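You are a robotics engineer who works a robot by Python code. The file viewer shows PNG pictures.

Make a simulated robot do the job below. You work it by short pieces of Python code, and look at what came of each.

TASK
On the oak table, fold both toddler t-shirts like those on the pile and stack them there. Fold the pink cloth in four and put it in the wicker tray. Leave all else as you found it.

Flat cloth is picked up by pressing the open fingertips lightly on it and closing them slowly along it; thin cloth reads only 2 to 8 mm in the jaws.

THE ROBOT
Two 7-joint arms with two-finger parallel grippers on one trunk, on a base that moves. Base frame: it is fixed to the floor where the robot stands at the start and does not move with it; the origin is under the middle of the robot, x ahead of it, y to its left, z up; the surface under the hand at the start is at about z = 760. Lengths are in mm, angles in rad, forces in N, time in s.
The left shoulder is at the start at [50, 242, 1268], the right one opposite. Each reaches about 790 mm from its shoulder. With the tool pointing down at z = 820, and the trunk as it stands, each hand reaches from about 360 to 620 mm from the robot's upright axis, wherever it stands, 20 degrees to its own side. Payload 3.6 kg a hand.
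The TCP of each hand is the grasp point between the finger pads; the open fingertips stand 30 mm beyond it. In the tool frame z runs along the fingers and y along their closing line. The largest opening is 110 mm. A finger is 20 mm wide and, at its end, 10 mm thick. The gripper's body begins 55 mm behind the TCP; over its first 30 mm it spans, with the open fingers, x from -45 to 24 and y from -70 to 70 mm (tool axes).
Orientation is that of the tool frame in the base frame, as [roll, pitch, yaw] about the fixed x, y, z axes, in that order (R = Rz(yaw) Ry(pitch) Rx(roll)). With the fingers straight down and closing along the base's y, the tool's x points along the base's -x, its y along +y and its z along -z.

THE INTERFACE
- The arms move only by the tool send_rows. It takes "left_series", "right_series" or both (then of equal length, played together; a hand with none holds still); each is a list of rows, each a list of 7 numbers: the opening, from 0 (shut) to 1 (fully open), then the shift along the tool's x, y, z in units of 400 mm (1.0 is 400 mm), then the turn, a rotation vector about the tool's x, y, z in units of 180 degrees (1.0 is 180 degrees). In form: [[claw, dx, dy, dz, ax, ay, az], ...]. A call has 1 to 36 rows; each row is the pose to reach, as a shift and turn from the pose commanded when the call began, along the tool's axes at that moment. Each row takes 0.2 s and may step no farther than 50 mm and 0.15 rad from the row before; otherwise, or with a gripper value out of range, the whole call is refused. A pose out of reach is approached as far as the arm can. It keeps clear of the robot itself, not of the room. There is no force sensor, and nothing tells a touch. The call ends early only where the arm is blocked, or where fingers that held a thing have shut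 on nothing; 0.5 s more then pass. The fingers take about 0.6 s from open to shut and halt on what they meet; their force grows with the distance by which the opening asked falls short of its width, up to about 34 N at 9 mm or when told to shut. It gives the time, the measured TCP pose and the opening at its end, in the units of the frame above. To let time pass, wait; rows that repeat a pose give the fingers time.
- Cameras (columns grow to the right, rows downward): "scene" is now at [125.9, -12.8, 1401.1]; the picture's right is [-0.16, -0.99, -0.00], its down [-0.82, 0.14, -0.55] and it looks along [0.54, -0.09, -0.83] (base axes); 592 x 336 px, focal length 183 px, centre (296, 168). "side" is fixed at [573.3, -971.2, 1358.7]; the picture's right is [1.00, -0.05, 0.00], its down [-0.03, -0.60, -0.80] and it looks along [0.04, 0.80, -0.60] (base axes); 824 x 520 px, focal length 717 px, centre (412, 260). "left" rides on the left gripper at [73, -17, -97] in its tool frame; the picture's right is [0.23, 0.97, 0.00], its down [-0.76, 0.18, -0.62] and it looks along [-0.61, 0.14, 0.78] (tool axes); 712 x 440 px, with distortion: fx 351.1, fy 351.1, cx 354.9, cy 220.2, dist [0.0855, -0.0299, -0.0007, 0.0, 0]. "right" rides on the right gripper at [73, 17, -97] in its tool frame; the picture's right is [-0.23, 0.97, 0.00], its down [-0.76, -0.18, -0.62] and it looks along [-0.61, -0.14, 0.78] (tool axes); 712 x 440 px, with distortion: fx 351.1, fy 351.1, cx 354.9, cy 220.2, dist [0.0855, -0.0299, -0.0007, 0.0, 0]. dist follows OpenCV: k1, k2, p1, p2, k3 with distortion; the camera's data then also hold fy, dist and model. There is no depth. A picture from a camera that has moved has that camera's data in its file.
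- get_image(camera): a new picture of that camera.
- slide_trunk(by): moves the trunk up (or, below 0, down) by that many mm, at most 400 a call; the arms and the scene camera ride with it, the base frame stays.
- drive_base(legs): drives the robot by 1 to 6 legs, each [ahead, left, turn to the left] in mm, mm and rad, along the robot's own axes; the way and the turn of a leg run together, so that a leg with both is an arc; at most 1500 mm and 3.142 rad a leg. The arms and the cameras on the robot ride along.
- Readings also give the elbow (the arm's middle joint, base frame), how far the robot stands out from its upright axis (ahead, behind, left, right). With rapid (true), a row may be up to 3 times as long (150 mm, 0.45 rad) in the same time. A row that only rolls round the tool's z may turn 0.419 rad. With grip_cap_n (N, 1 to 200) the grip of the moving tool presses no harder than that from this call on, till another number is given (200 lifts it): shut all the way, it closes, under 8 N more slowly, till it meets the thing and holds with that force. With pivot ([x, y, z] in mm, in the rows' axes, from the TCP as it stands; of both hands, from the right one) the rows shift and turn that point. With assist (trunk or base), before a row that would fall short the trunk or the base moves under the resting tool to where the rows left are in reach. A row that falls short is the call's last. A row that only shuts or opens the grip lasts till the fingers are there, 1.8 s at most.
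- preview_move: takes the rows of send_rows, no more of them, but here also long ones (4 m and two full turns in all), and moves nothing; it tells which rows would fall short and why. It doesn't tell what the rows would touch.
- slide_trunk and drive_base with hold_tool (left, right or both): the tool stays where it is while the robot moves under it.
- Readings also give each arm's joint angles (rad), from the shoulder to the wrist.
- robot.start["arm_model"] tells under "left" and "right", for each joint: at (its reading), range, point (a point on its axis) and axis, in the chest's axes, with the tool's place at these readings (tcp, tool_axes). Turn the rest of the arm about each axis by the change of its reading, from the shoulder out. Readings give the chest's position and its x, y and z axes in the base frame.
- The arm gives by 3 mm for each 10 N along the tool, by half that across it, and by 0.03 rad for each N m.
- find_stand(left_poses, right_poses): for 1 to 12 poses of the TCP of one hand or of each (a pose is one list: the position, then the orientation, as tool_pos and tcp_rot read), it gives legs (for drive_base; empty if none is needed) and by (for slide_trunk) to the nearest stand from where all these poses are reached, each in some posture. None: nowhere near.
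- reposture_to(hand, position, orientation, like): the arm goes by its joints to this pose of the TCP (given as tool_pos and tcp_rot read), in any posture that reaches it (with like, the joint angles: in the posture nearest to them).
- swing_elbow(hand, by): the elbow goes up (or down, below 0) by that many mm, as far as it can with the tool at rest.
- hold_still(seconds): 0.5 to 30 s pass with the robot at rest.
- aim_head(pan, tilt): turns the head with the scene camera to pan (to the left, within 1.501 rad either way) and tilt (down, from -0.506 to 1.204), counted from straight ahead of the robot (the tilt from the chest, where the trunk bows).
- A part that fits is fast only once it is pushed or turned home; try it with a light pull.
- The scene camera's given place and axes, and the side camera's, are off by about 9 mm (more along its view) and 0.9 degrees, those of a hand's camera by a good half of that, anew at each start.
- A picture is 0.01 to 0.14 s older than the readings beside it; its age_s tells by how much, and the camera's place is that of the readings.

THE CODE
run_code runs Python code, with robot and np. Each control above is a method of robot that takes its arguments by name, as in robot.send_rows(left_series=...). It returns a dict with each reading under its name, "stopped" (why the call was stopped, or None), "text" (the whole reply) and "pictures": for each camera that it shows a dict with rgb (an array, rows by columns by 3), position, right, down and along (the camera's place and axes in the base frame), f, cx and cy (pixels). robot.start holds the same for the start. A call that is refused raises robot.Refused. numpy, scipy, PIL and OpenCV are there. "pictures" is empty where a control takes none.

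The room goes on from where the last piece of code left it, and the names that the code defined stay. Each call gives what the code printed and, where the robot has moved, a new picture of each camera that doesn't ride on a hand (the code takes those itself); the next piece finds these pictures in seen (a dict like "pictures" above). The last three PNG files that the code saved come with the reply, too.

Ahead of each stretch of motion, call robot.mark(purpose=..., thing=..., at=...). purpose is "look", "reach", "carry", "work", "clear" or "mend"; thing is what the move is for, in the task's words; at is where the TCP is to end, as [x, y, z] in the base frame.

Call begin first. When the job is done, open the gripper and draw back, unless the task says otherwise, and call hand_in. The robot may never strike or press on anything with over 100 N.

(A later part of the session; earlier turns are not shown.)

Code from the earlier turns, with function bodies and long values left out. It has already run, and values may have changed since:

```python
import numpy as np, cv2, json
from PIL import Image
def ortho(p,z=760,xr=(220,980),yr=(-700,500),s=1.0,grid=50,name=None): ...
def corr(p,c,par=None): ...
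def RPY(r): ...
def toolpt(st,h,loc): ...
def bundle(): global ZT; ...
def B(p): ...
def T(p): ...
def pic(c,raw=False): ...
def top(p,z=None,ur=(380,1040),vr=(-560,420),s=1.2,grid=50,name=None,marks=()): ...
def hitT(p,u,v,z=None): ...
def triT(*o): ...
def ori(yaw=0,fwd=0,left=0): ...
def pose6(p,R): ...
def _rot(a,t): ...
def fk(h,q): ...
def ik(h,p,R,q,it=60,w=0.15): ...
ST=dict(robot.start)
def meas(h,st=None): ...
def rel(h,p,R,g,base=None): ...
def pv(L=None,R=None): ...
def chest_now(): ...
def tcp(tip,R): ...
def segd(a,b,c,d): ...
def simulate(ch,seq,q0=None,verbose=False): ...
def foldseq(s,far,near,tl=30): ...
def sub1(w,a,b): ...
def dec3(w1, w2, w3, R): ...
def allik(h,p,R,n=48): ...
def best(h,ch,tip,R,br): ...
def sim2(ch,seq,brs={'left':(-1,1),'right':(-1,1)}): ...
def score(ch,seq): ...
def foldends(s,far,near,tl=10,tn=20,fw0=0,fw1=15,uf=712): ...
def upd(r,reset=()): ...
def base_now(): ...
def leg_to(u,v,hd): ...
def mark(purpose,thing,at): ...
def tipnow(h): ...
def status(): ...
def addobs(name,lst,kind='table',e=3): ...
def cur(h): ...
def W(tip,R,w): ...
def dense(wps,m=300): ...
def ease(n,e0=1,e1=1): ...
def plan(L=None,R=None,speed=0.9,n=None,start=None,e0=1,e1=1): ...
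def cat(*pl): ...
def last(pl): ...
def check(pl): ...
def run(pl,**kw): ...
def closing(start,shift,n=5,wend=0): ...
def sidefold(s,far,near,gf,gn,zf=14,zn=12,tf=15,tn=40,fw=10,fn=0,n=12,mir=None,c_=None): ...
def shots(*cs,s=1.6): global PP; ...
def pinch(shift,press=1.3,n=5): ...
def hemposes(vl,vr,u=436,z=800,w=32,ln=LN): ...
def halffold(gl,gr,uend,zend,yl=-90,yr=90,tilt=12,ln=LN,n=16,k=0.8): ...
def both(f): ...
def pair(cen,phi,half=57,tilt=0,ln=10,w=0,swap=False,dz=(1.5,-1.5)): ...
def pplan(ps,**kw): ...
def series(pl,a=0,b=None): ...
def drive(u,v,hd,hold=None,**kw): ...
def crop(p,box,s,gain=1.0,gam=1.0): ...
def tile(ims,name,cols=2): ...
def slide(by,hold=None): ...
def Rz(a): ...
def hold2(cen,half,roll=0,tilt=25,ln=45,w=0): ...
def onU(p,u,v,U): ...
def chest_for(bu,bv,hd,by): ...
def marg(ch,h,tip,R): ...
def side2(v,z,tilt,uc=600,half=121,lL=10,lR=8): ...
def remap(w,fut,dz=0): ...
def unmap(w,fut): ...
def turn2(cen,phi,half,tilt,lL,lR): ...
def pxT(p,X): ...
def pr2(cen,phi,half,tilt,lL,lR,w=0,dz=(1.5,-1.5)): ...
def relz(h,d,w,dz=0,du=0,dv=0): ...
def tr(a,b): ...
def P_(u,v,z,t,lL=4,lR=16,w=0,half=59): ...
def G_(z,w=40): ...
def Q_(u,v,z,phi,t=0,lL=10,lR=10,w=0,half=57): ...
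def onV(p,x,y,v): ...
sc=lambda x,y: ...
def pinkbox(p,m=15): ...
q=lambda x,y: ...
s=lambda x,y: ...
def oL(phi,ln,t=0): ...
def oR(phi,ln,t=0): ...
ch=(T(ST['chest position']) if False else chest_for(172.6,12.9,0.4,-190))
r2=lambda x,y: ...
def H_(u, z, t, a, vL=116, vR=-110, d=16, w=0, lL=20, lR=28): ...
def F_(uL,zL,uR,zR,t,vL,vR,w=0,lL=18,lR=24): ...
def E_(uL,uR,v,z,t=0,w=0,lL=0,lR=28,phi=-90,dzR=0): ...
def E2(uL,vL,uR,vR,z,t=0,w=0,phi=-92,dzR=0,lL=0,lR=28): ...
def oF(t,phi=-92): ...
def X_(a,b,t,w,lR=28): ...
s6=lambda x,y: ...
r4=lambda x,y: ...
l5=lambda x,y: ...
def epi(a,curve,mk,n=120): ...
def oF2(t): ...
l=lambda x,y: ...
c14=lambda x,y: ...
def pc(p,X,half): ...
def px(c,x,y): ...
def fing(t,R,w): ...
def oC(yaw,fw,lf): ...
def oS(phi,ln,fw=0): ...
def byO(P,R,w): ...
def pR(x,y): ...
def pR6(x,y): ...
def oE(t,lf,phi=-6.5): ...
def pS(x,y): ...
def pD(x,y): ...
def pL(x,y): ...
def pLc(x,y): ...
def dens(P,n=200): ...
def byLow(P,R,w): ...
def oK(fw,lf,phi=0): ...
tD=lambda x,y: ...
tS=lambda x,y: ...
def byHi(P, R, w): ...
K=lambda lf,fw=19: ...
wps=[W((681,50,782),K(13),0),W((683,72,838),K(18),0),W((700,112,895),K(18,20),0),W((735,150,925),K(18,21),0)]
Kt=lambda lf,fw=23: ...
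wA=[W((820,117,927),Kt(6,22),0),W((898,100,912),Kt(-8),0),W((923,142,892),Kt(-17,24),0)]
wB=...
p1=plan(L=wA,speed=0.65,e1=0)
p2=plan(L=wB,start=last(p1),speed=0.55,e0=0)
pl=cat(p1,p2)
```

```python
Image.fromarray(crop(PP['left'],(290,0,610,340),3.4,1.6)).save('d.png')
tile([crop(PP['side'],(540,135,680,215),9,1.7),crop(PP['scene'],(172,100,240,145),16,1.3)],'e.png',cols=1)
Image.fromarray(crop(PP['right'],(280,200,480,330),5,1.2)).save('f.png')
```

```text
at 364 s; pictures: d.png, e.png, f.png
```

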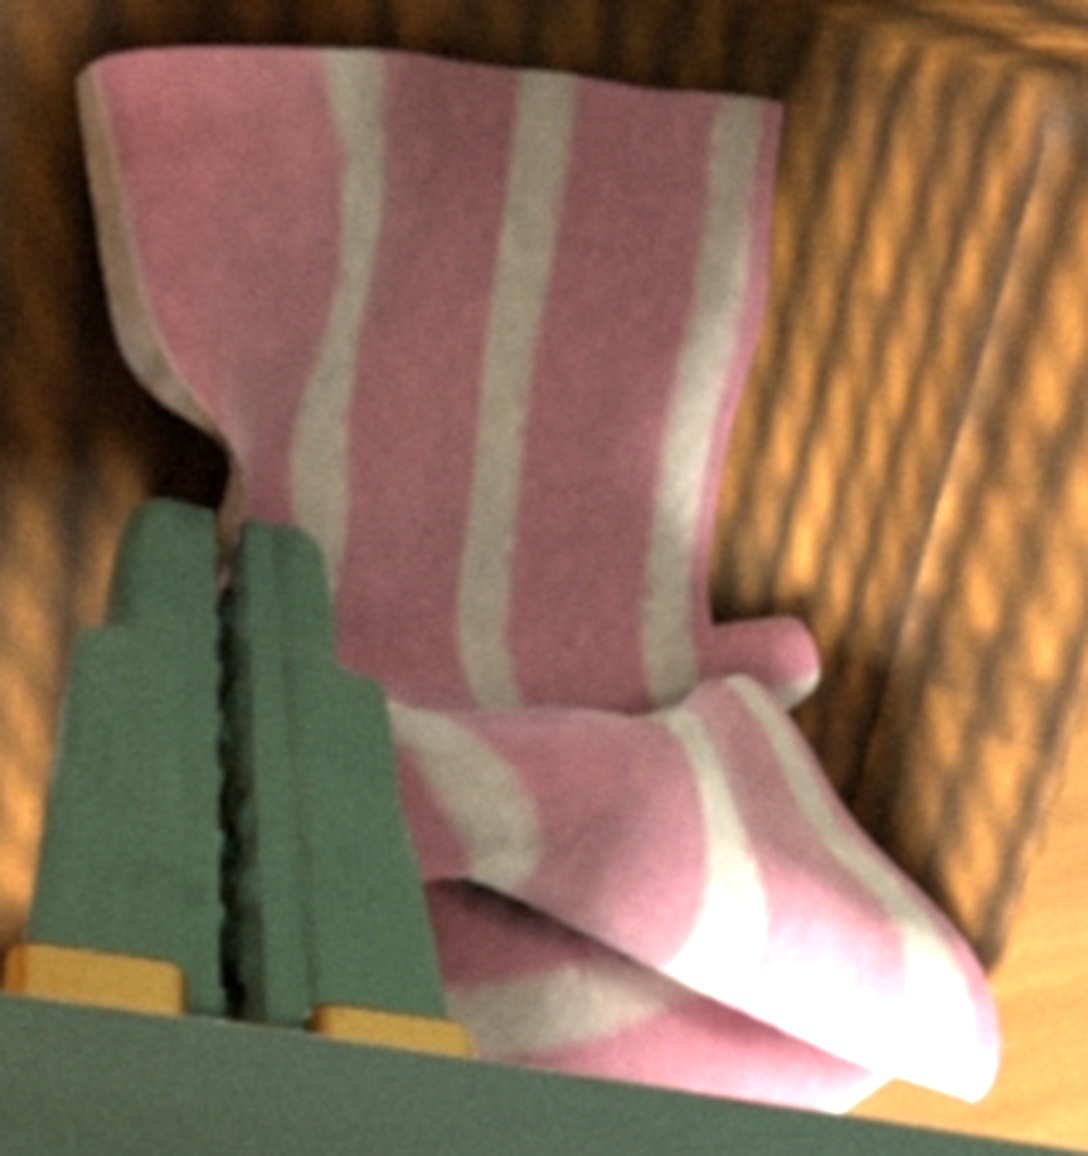

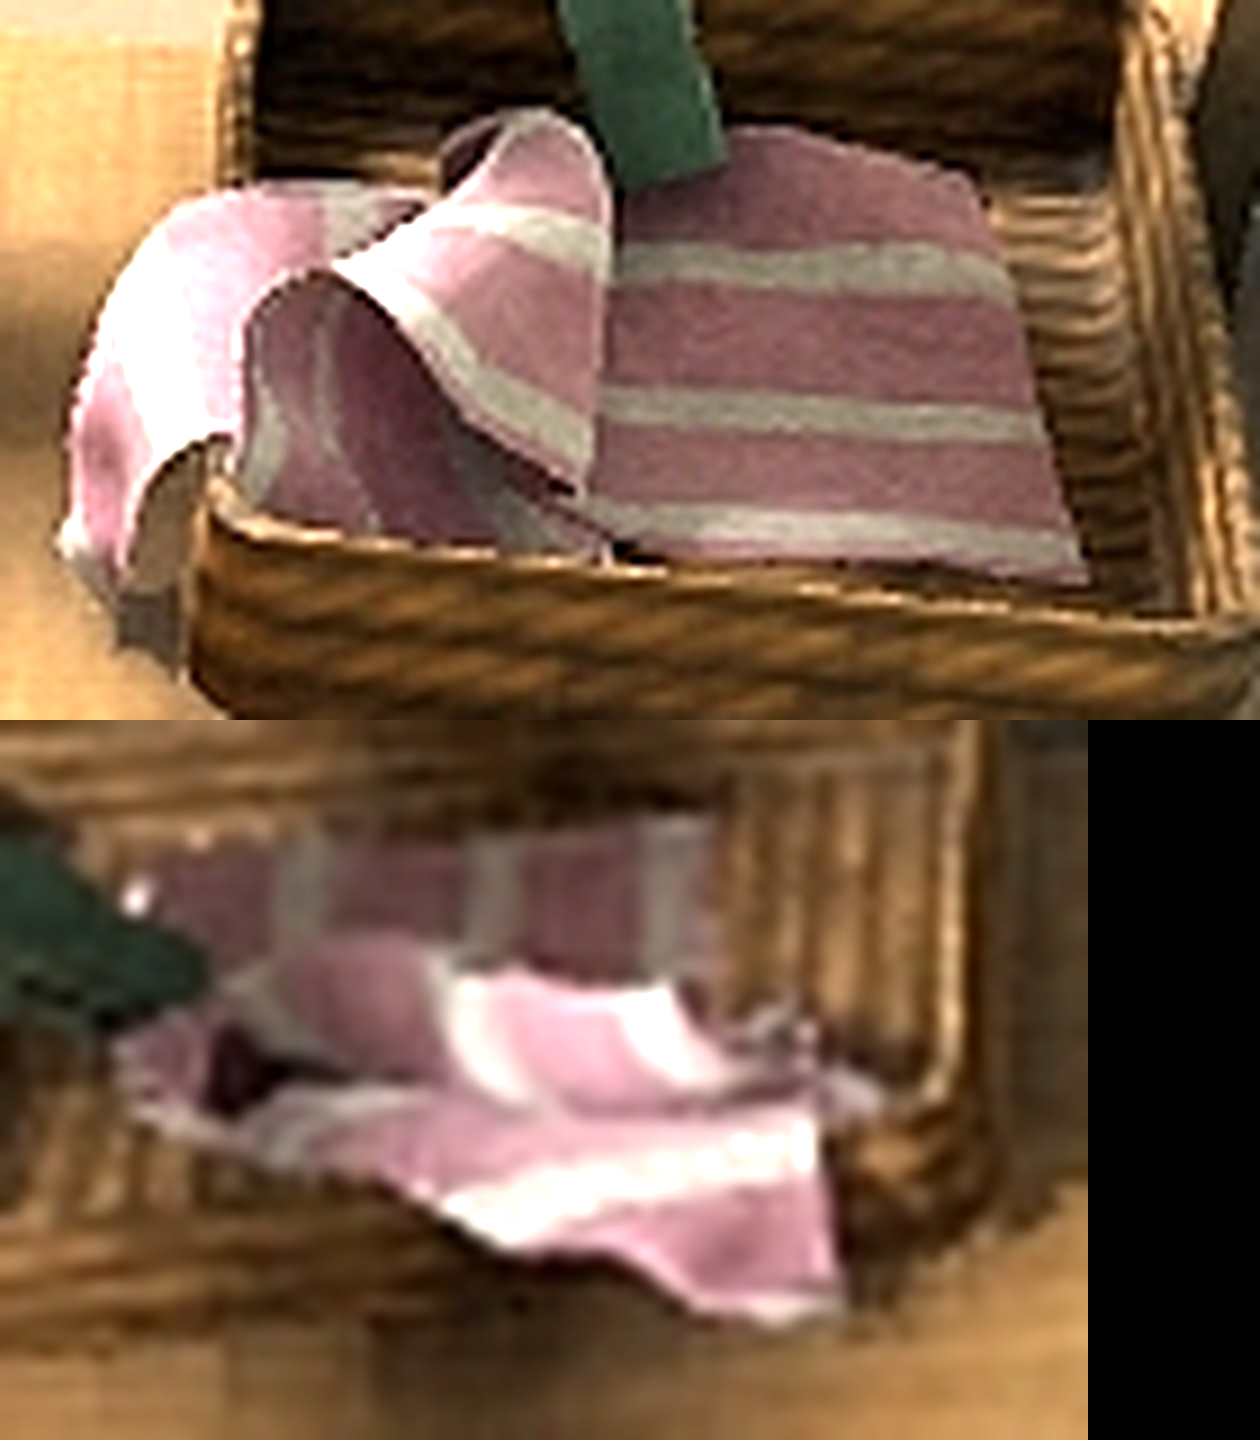

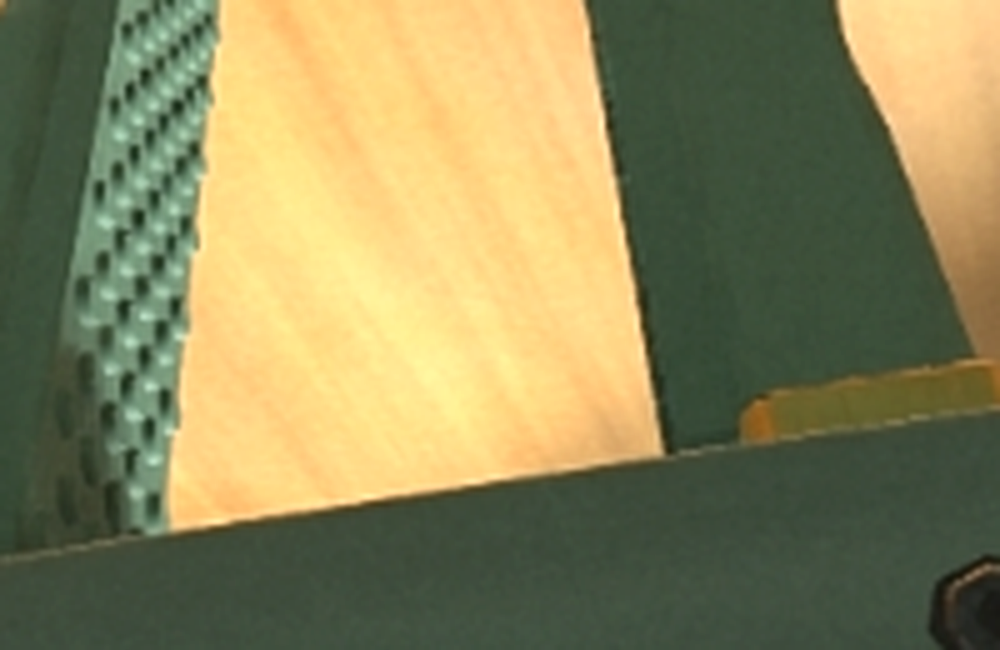

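```python
print({k:v for k,v in ST.items() if 'stand' in k or 'out' in k or 'ahead' in k})
wps=[W((908,290,850),Kt(-18,23),0),W((875,245,945),Kt(-10,20),0),W((800,190,1010),Kt(-5,12),0),W((700,130,1010),Kt(0,0),0)]
pl=plan(L=wps,speed=0.75)
if check(pl):
    mark('mend','pink cloth',wps[-1][0]); run(pl)
status(); shots('left')
tile([crop(PP['scene'],(130,20,310,200),5,1.3),crop(PP['side'],(380,20,580,220),4.5,1.4)],'c.png')
```

```text
{'stands out': [790.0, 320.0, 450.0, 570.0], "left joints allow a turn about the tool's z of": [0.175, -5.76], "right joints allow a turn about the tool's z of": [3.142, -3.84]}
[13 rows] every row is in reach
t 367.5 base [172.7  12.9   0.4] chest [ 265.   13. 1080.] tilt 0.259 trunk [-193.0, 570.0]
 left: tip [ 701.2  130.1 1009. ] off [ 1.4  0.2 -1. ] ang 0.4 w 2.1 q [ 2.04  0.46 -1.36  1.58  2.66 -2.38 -1.1 ] el [ 566.  370. 1140.]
 right: tip [ 620.2 -200.5  903.6] off [ 0.3 -0.5 -1.4] ang 0.2 w 30.6 q [ 2.12  1.08 -1.74  2.24  2.19 -1.62  0.19] el [ 455. -489. 1120.]
at 368 s; pictures: scene, side, a.png, c.png
```

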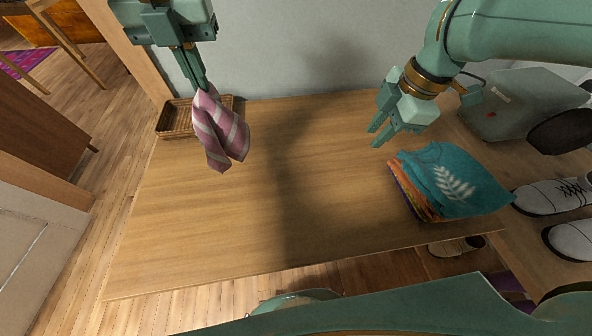

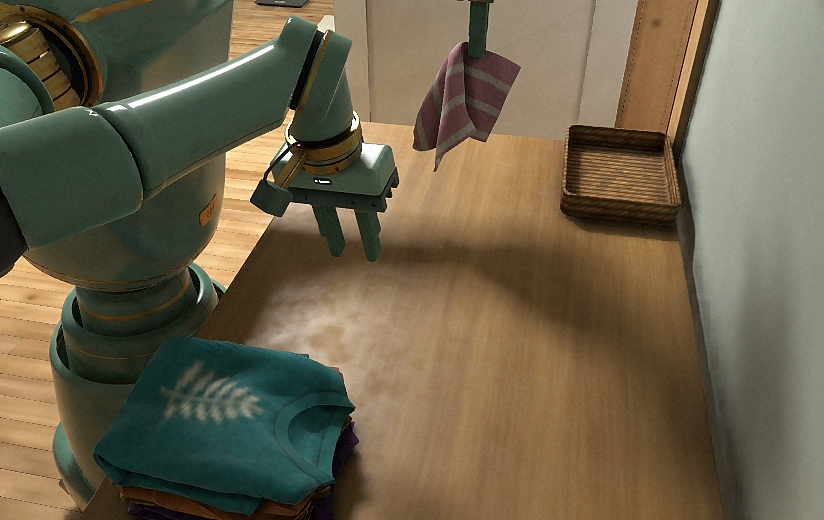

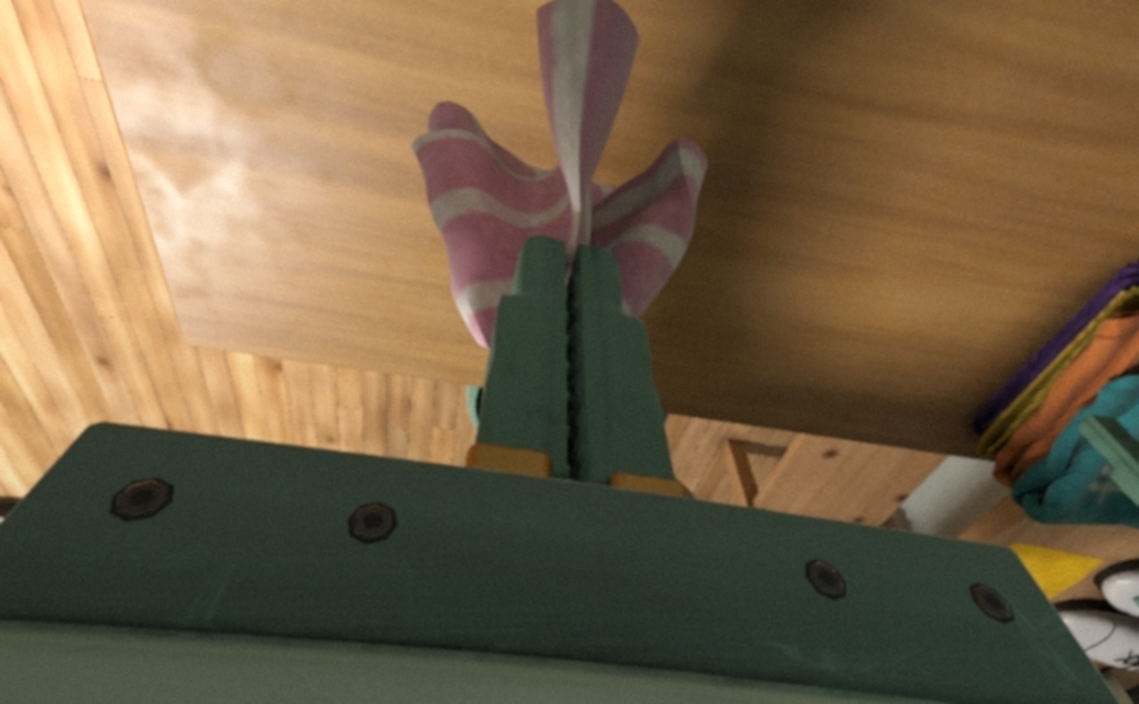

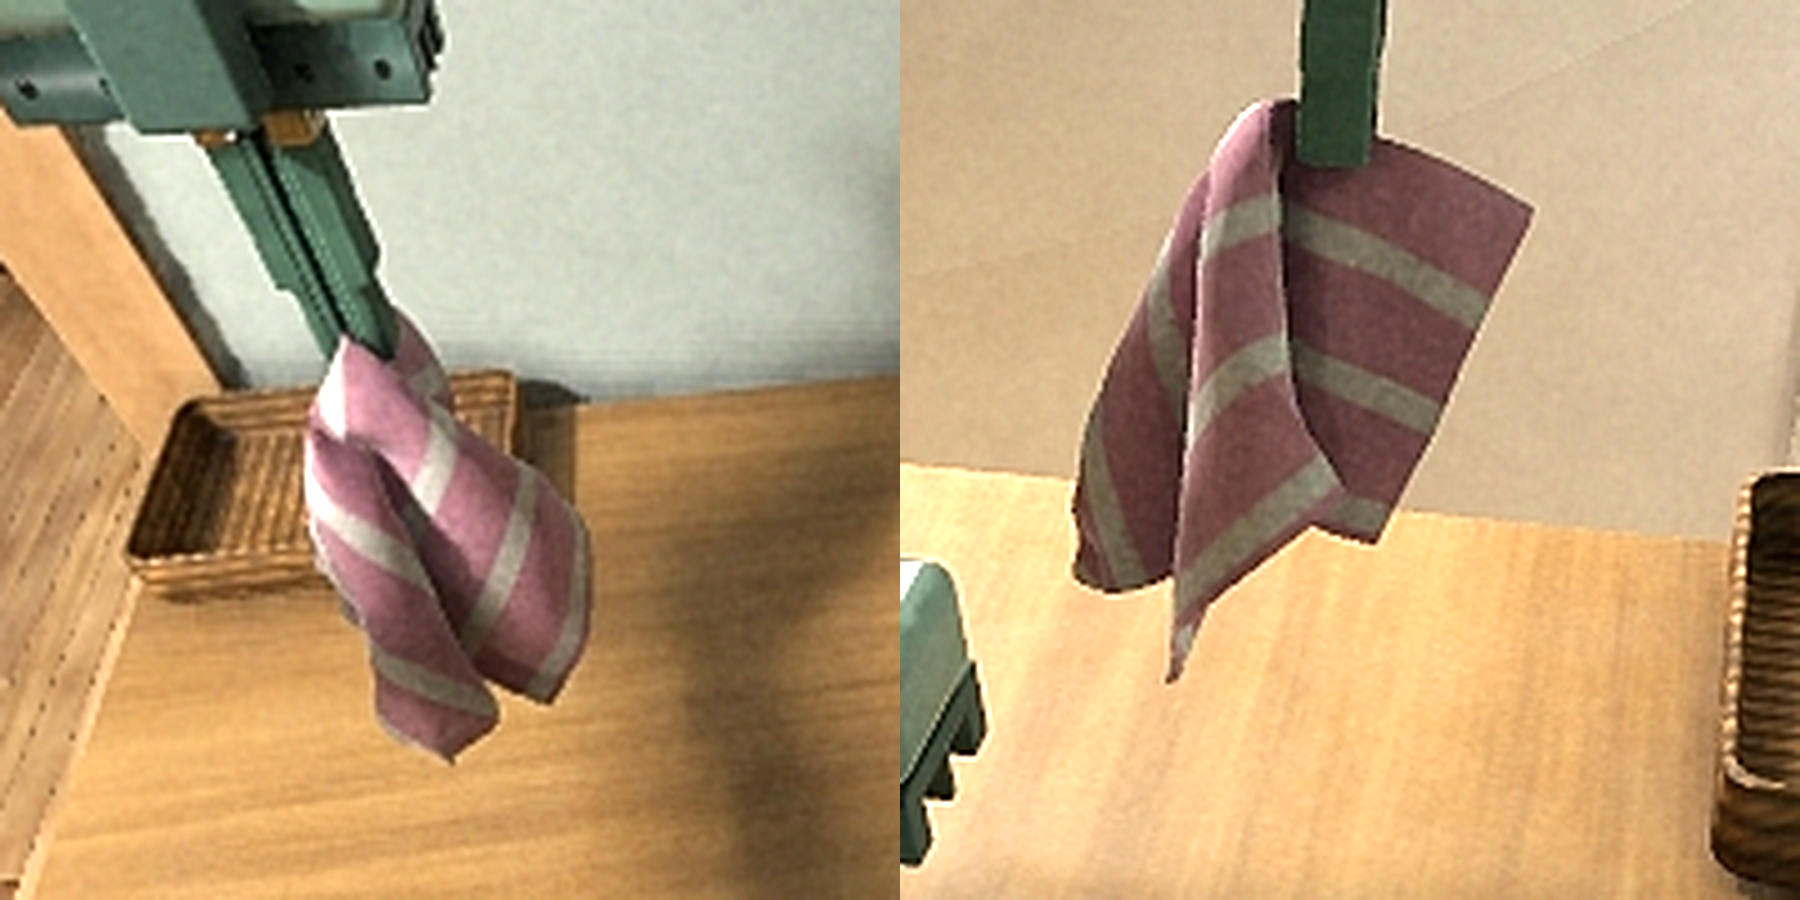

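```python
pS=lambda x,y:(PP['scene'],130+x/5,20+y/5); pD=lambda x,y:(PP['side'],380+(x-900)/4.5,20+y/4.5)
print('right corner',triT(pS(550,703),pD(1170,682)))
print('left corner',triT(pS(452,763),pD(1085,587)),triT(pS(452,763),pD(1075,570)),triT(pS(495,720),pD(1110,590)))
print('right wing tip',triT(pS(590,560),pD(1345,490)))
```

```text
right corner (array([660.8,  99.8, 838.7]), array([0.9, 0.9]))
left corner (array([625.4, 141.6, 847.7]), array([1.8, 1.8])) (array([621.8, 139.6, 854. ]), array([1.1, 1.1])) (array([637.9, 118.8, 859.9]), array([1.7, 1.7]))
right wing tip (array([705.3,  73.2, 910. ]), array([15.9, 15.9]))
at 368 s; pictures: none, as the robot has not moved
```

```python
wps=[W((680,85,972),Kt(0,2),0),W((690,50,930),Kt(0,6),0),W((745,38,893),Kt(0,12),0),W((805,32,862),Kt(0,18),0)]
pl=plan(L=wps,speed=0.6)
if check(pl):
    mark('mend','pink cloth',wps[-1][0]); run(pl)
status(); shots('left')
tile([crop(PP['scene'],(205,90,335,200),7,1.3),crop(PP['side'],(385,130,585,280),4.5,1.4)],'c.png')
```

```text
[10 rows] every row is in reach
t 371.8 base [172.7  12.9   0.4] chest [ 265.   13. 1081.] tilt 0.259 trunk [-193.0, 570.0]
 left: tip [805.   31.8 860.2] off [ 0.2 -0.2 -1.7] ang 0.4 w 2.1 q [ 1.59  0.14 -1.22  1.34  1.67 -2.04 -1.41] el [ 588.  273. 1011.]
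 right: tip [ 620.3 -200.7  903.6] off [ 0.4 -0.7 -1.4] ang 0.2 w 30.6 q [ 2.12  1.08 -1.74  2.24  2.18 -1.62  0.19] el [ 454. -489. 1121.]
at 372 s; pictures: scene, side, a.png, c.png
```

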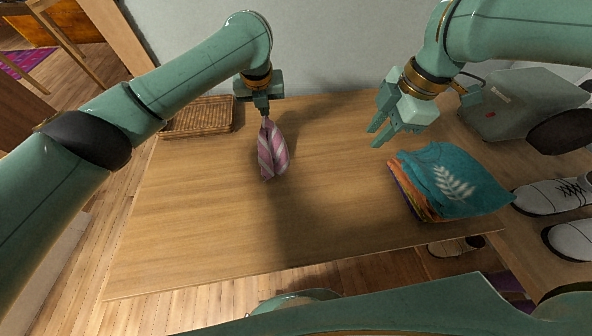

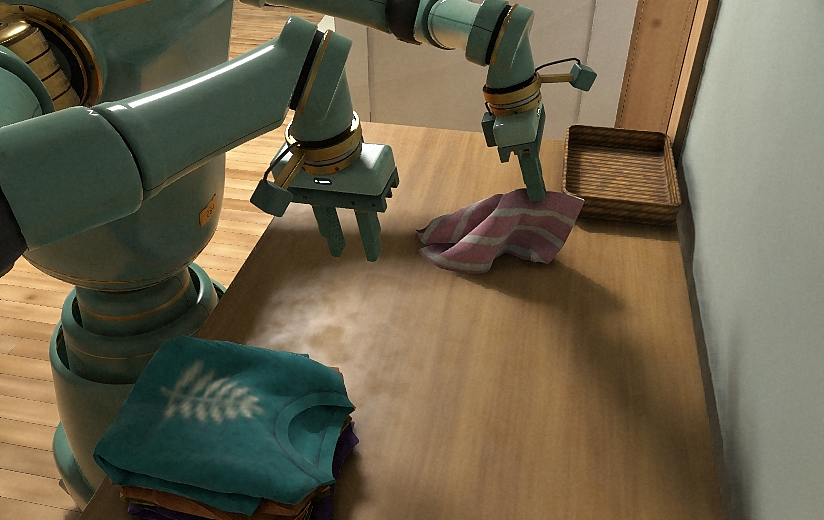

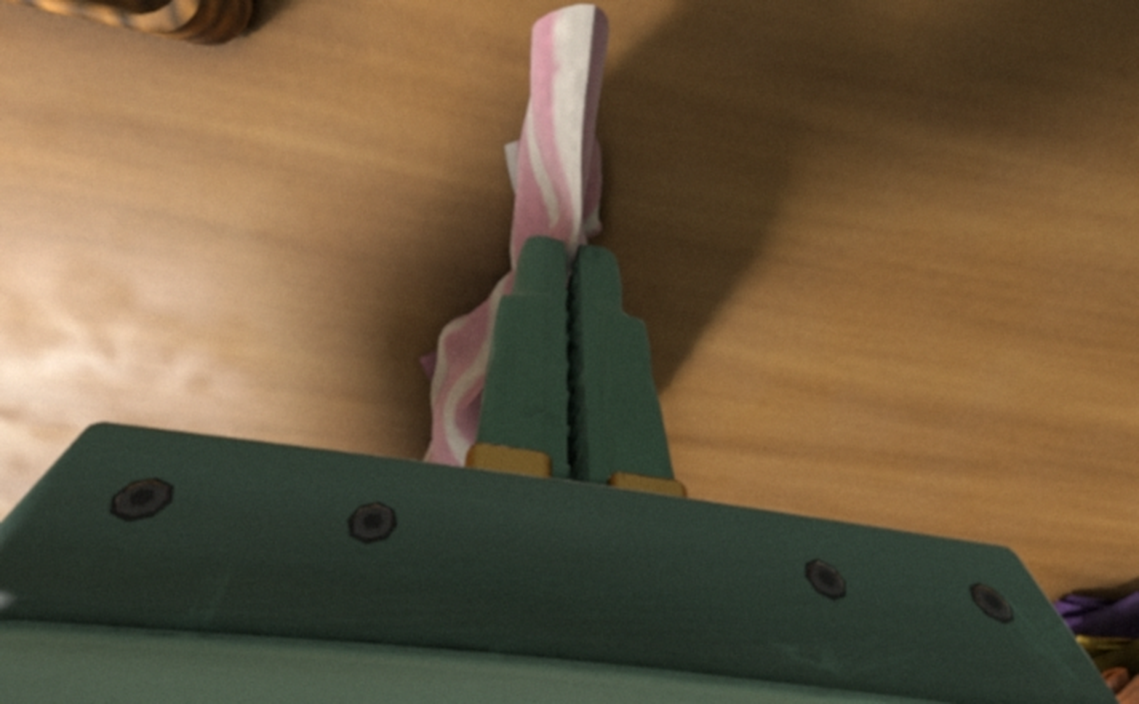

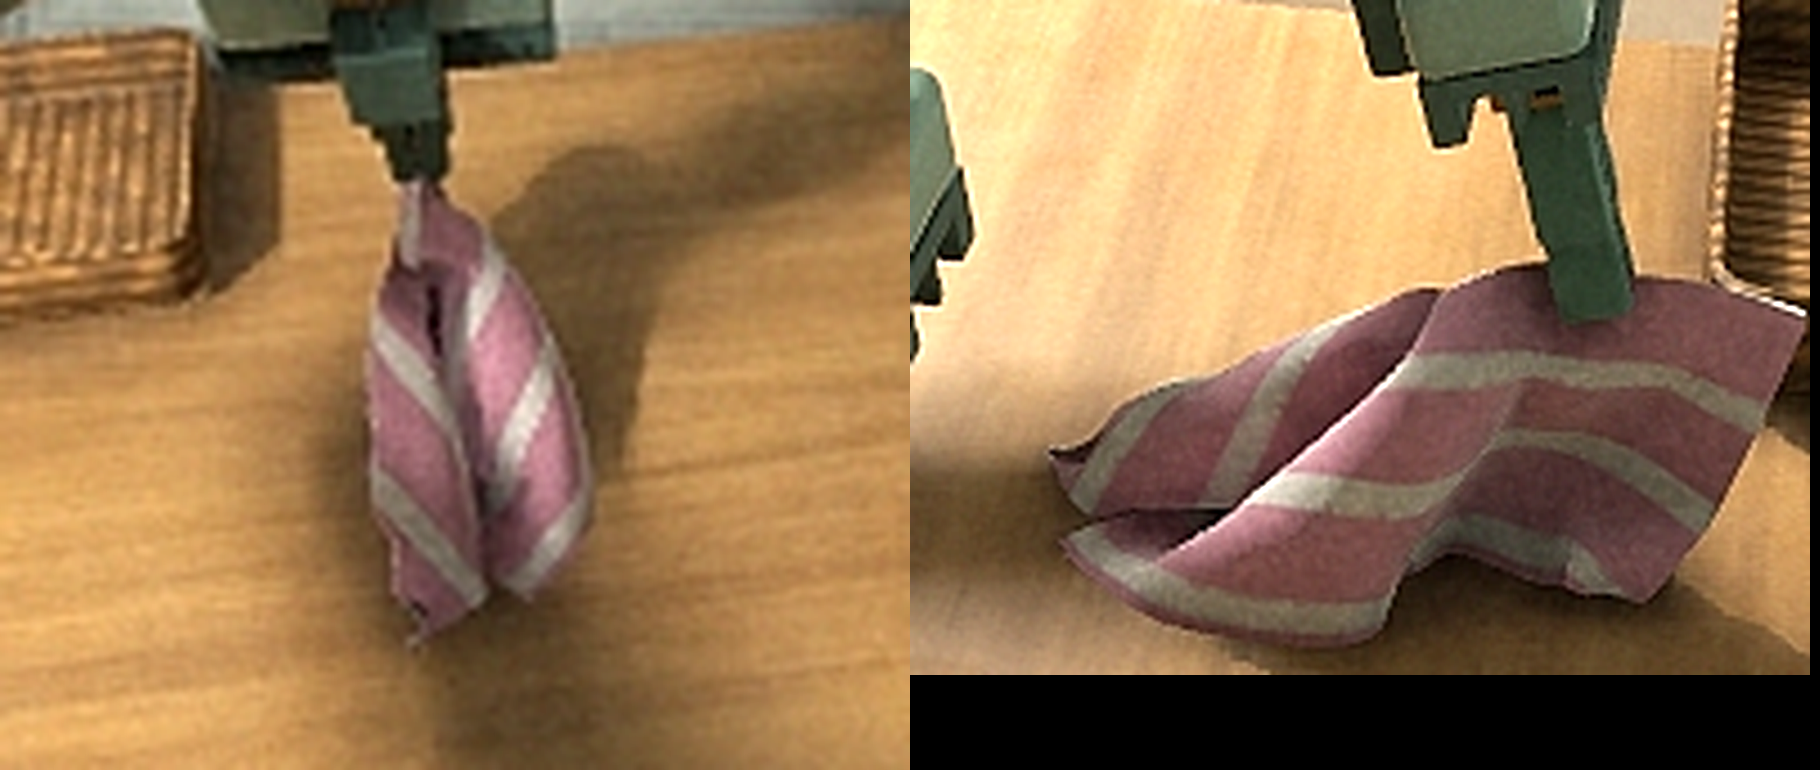

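```python
bS=(248,150,298,190); bD=(405,205,505,285)
tile([crop(PP['scene'],bS,18,1.3),crop(PP['side'],bD,9,1.5)],'d.png')
pS=lambda x,y:(PP['scene'],205+x/7,90+y/7); pD=lambda x,y:(PP['side'],385+(x-910)/4.5,130+y/4.5)
print('right corner',triT(pS(530,601),pD(1060,543)))
print('left corner',triT(pS(410,645),pD(1048,450)))
print('left stripe end',triT(pS(483,600),pD(1085,510)))
print('right stripe end',triT(pS(500,582),pD(1080,530)))
print('right side',triT(pS(592,500),pD(1300,645)),triT(pS(570,550),pD(1150,610)))
```

```text
right corner (array([647.8,   5.6, 762.4]), array([0.3, 0.3]))
left corner (array([634.3,  54.7, 762.9]), array([0.8, 0.8]))
left stripe end (array([651.8,  24.6, 762. ]), array([0., 0.]))
right stripe end (array([654.8,  15.1, 763.8]), array([3.3, 3.3]))
right side (array([718.3, -22.1, 745.6]), array([11.5, 11.5])) (array([678.1, -12.9, 753. ]), array([1.8, 1.8]))
at 372 s; pictures: d.png
```

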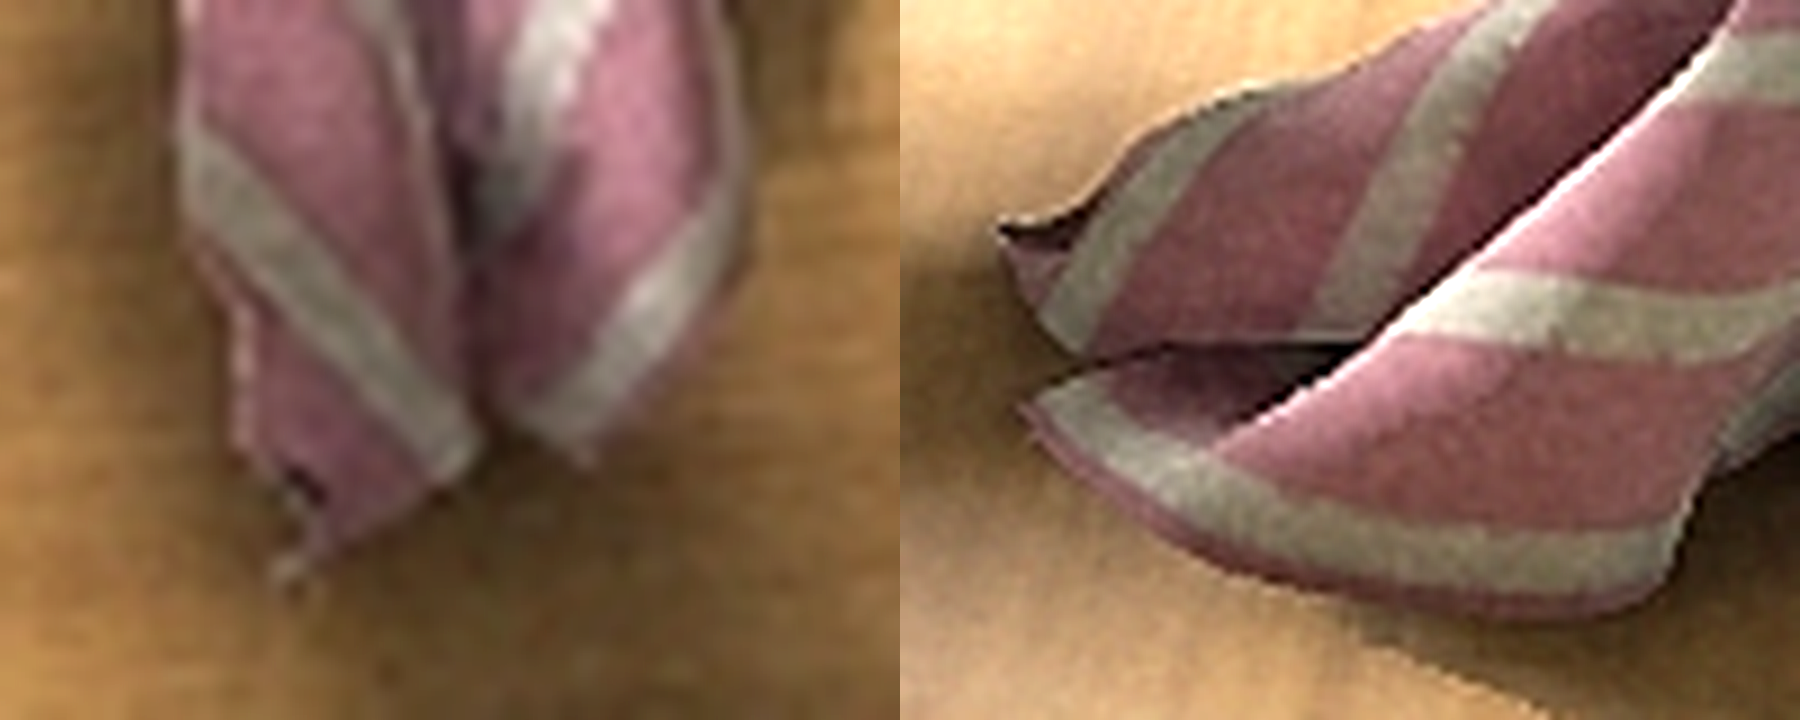

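```python
RQ=oR(-30,12,0)
pl=plan(R=[W((650,-70,860),oR(-18,11,2),28),W((664,-6,806),RQ,28)],speed=0.85)
print(marg(ch,'right',(668,5,762),RQ))
if check(pl):
    mark('reach','pink cloth right corner',(668,5,762)); run(pl)
status(); shots('right')
Image.fromarray(crop(PP['right'],(200,40,480,270),4,1.3)).save('d.png')
```

```text
2.6
[7 rows] every row is in reach
t 373.9 base [172.7  12.9   0.4] chest [ 264.   13. 1081.] tilt 0.259 trunk [-193.0, 570.0]
 left: tip [804.8  32.  860.6] off [-0.   0.  -1.3] ang 0.3 w 2.1 q [ 1.59  0.14 -1.22  1.34  1.67 -2.04 -1.41] el [ 588.  274. 1011.]
 right: tip [664.3  -6.8 804.6] off [ 0.2 -0.6 -1.3] ang 0.3 w 27.6 q [ 1.92  0.39 -1.84  1.87  1.85 -1.34  0.83] el [ 584. -320. 1093.]
at 374 s; pictures: scene, side, a.png, d.png
```

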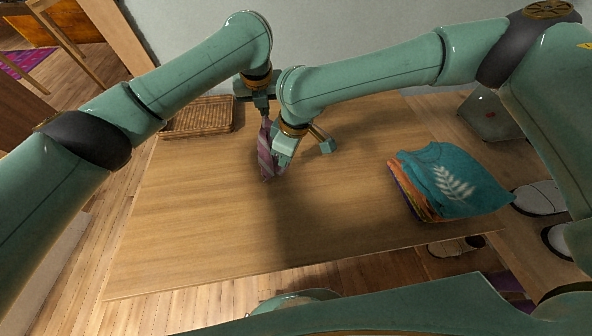

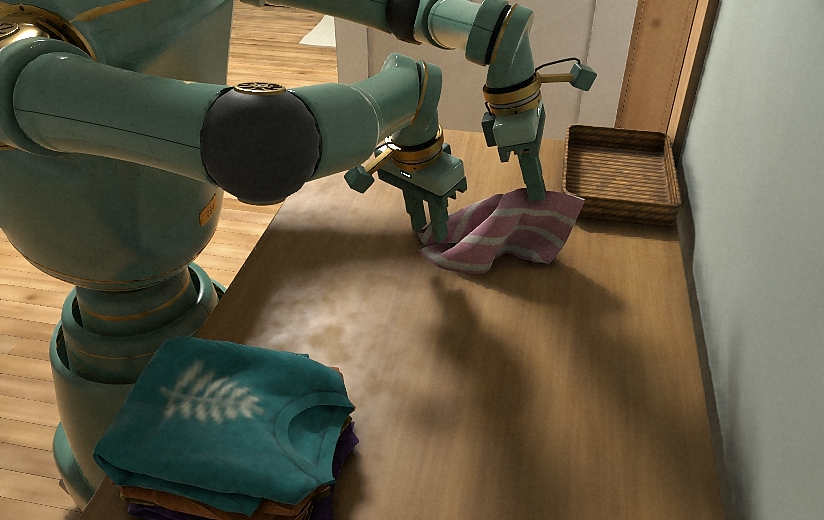

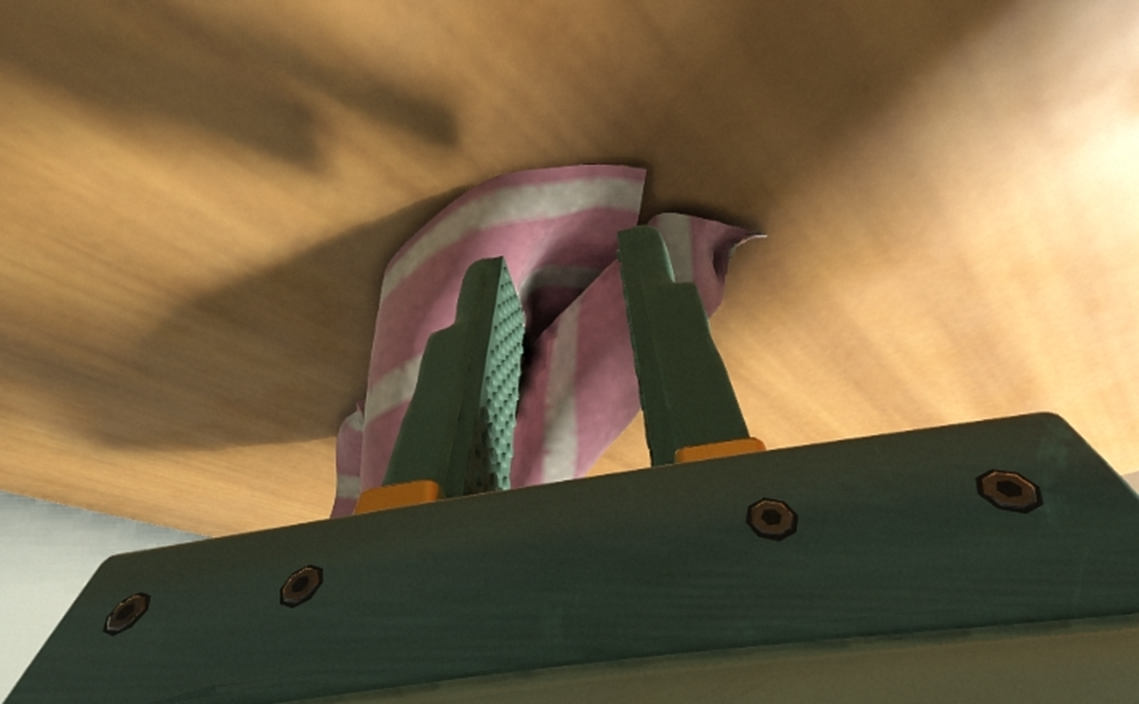

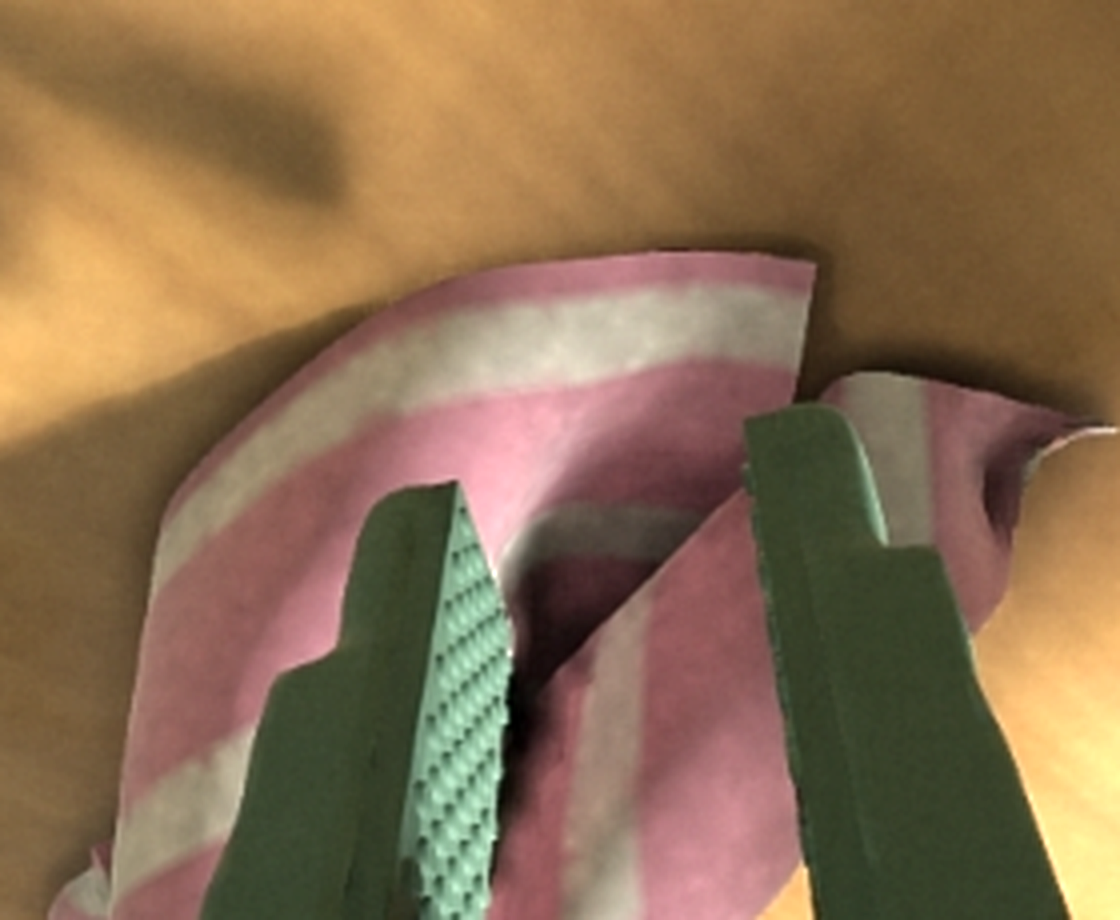

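```python
pRc=lambda x,y:(PP['right'],200+x/4,40+y/4)
for nm,(x,y) in dict(corner=(817,265),pink=(797,400),s1=(650,252),s2=(480,270),s3=(330,335),lw0=(860,373),lw1=(825,400),lw2=(745,490),lw3=(630,598),ltip=(1115,430)).items():
    print(nm,[hitT(*pRc(x,y),z)[:2].round() for z in (760,764,770,780)])
print('ltip',triT(pRc(1115,430),pD(1048,450)),triT(pRc(1115,430),pS(410,645)))
print('lstripe',triT(pRc(890,373),pD(1085,510)))
top(PP['right'],z=760,ur=(610,730),vr=(-50,90),s=7,grid=10,name='d.png');
```

```text
corner [array([646.,  12.]), array([645.,   9.]), array([643.,   6.]), array([640.,  -0.])]
pink [array([661.,  26.]), array([659.,  24.]), array([657.,  19.]), array([653.,  12.])]
s1 [array([660.,  -4.]), array([658.,  -6.]), array([656.,  -9.]), array([652., -14.])]
s2 [array([677., -17.]), array([675., -19.]), array([672., -22.]), array([667., -26.])]
s3 [array([697., -24.]), array([695., -26.]), array([691., -28.]), array([685., -32.])]
lw0 [array([652.,  29.]), array([651.,  26.]), array([649.,  22.]), array([645.,  15.])]
lw1 [array([658.,  29.]), array([656.,  26.]), array([654.,  22.]), array([651.,  15.])]
lw2 [array([676.,  34.]), array([674.,  31.]), array([671.,  26.]), array([666.,  19.])]
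lw3 [array([703.,  38.]), array([700.,  35.]), array([696.,  30.]), array([689.,  23.])]
ltip [array([632.,  63.]), array([631.,  59.]), array([630.,  53.]), array([628.,  44.])]
ltip (array([632.3,  65.1, 756. ]), array([1.1, 1.1])) (array([630.8,  54.2, 769.5]), array([0.4, 0.4]))
lstripe (array([650.2,  35.2, 754.8]), array([0.6, 0.6]))
at 374 s; pictures: d.png
```

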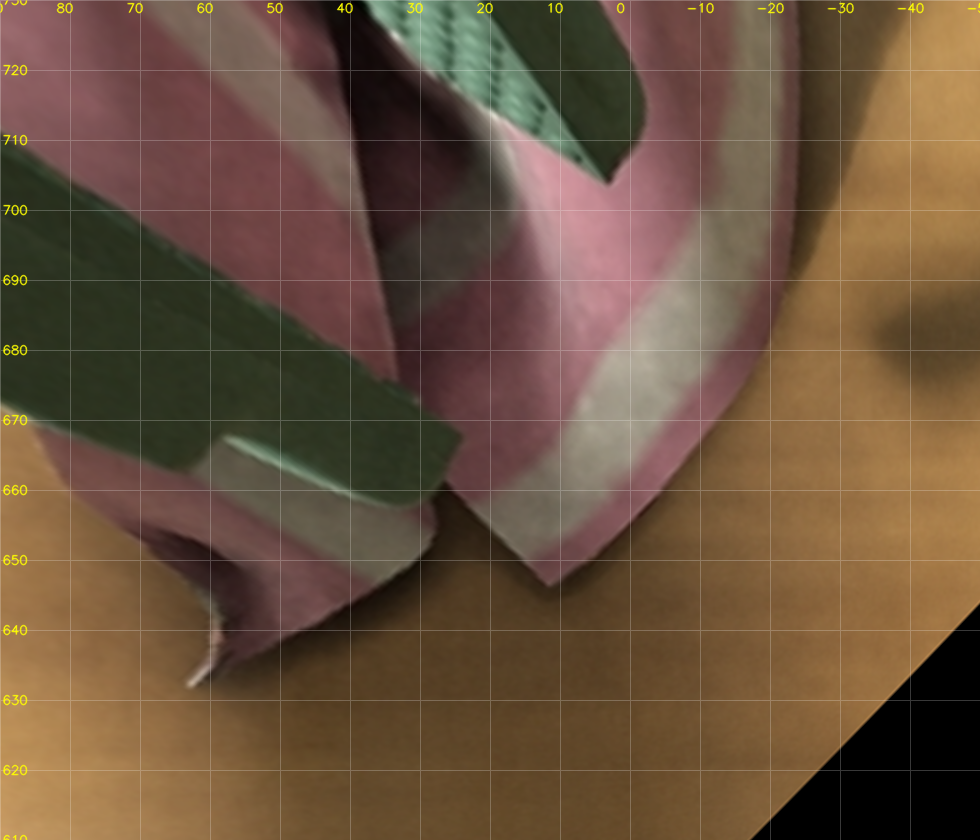

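```python
C=np.array([646,11.]); a_=np.array([0.70,0.71]); b_=np.array([0.71,-0.70])
c=C+12.5*a_+19.5*b_; RQ=oR(-44,5,0); print(c)
p1=plan(R=[W((c[0]-1,c[1]-2,780),oR(-42,7,0),28),W((c[0],c[1],757.8),RQ,28)],speed=0.45)
p2=closing({'right':last(p1)['right']},{'right':(0,0,0)},n=6)
pl=cat(p1,p2)
if check(pl): run(pl)
status(); shots('right')
Image.fromarray(crop(PP['right'],(200,40,480,270),4,1.3)).save('d.png')
```

```text
[668.595   6.225]
[13 rows] every row is in reach
t 378.3 base [172.7  12.9   0.4] chest [ 264.   13. 1081.] tilt 0.258 trunk [-193.0, 570.0]
 left: tip [804.6  32.  860.6] off [-0.3  0.  -1.3] ang 0.3 w 2.1 q [ 1.59  0.14 -1.22  1.34  1.67 -2.04 -1.41] el [ 588.  274. 1011.]
 right: tip [668.8   6.  758.9] off [ 0.1 -0.3  1.1] ang 0.2 w 2.1 q [ 1.87  0.24 -1.93  1.7   1.88 -1.36  1.06] el [ 595. -273. 1077.]
at 378 s; pictures: scene, side, a.png, d.png
```

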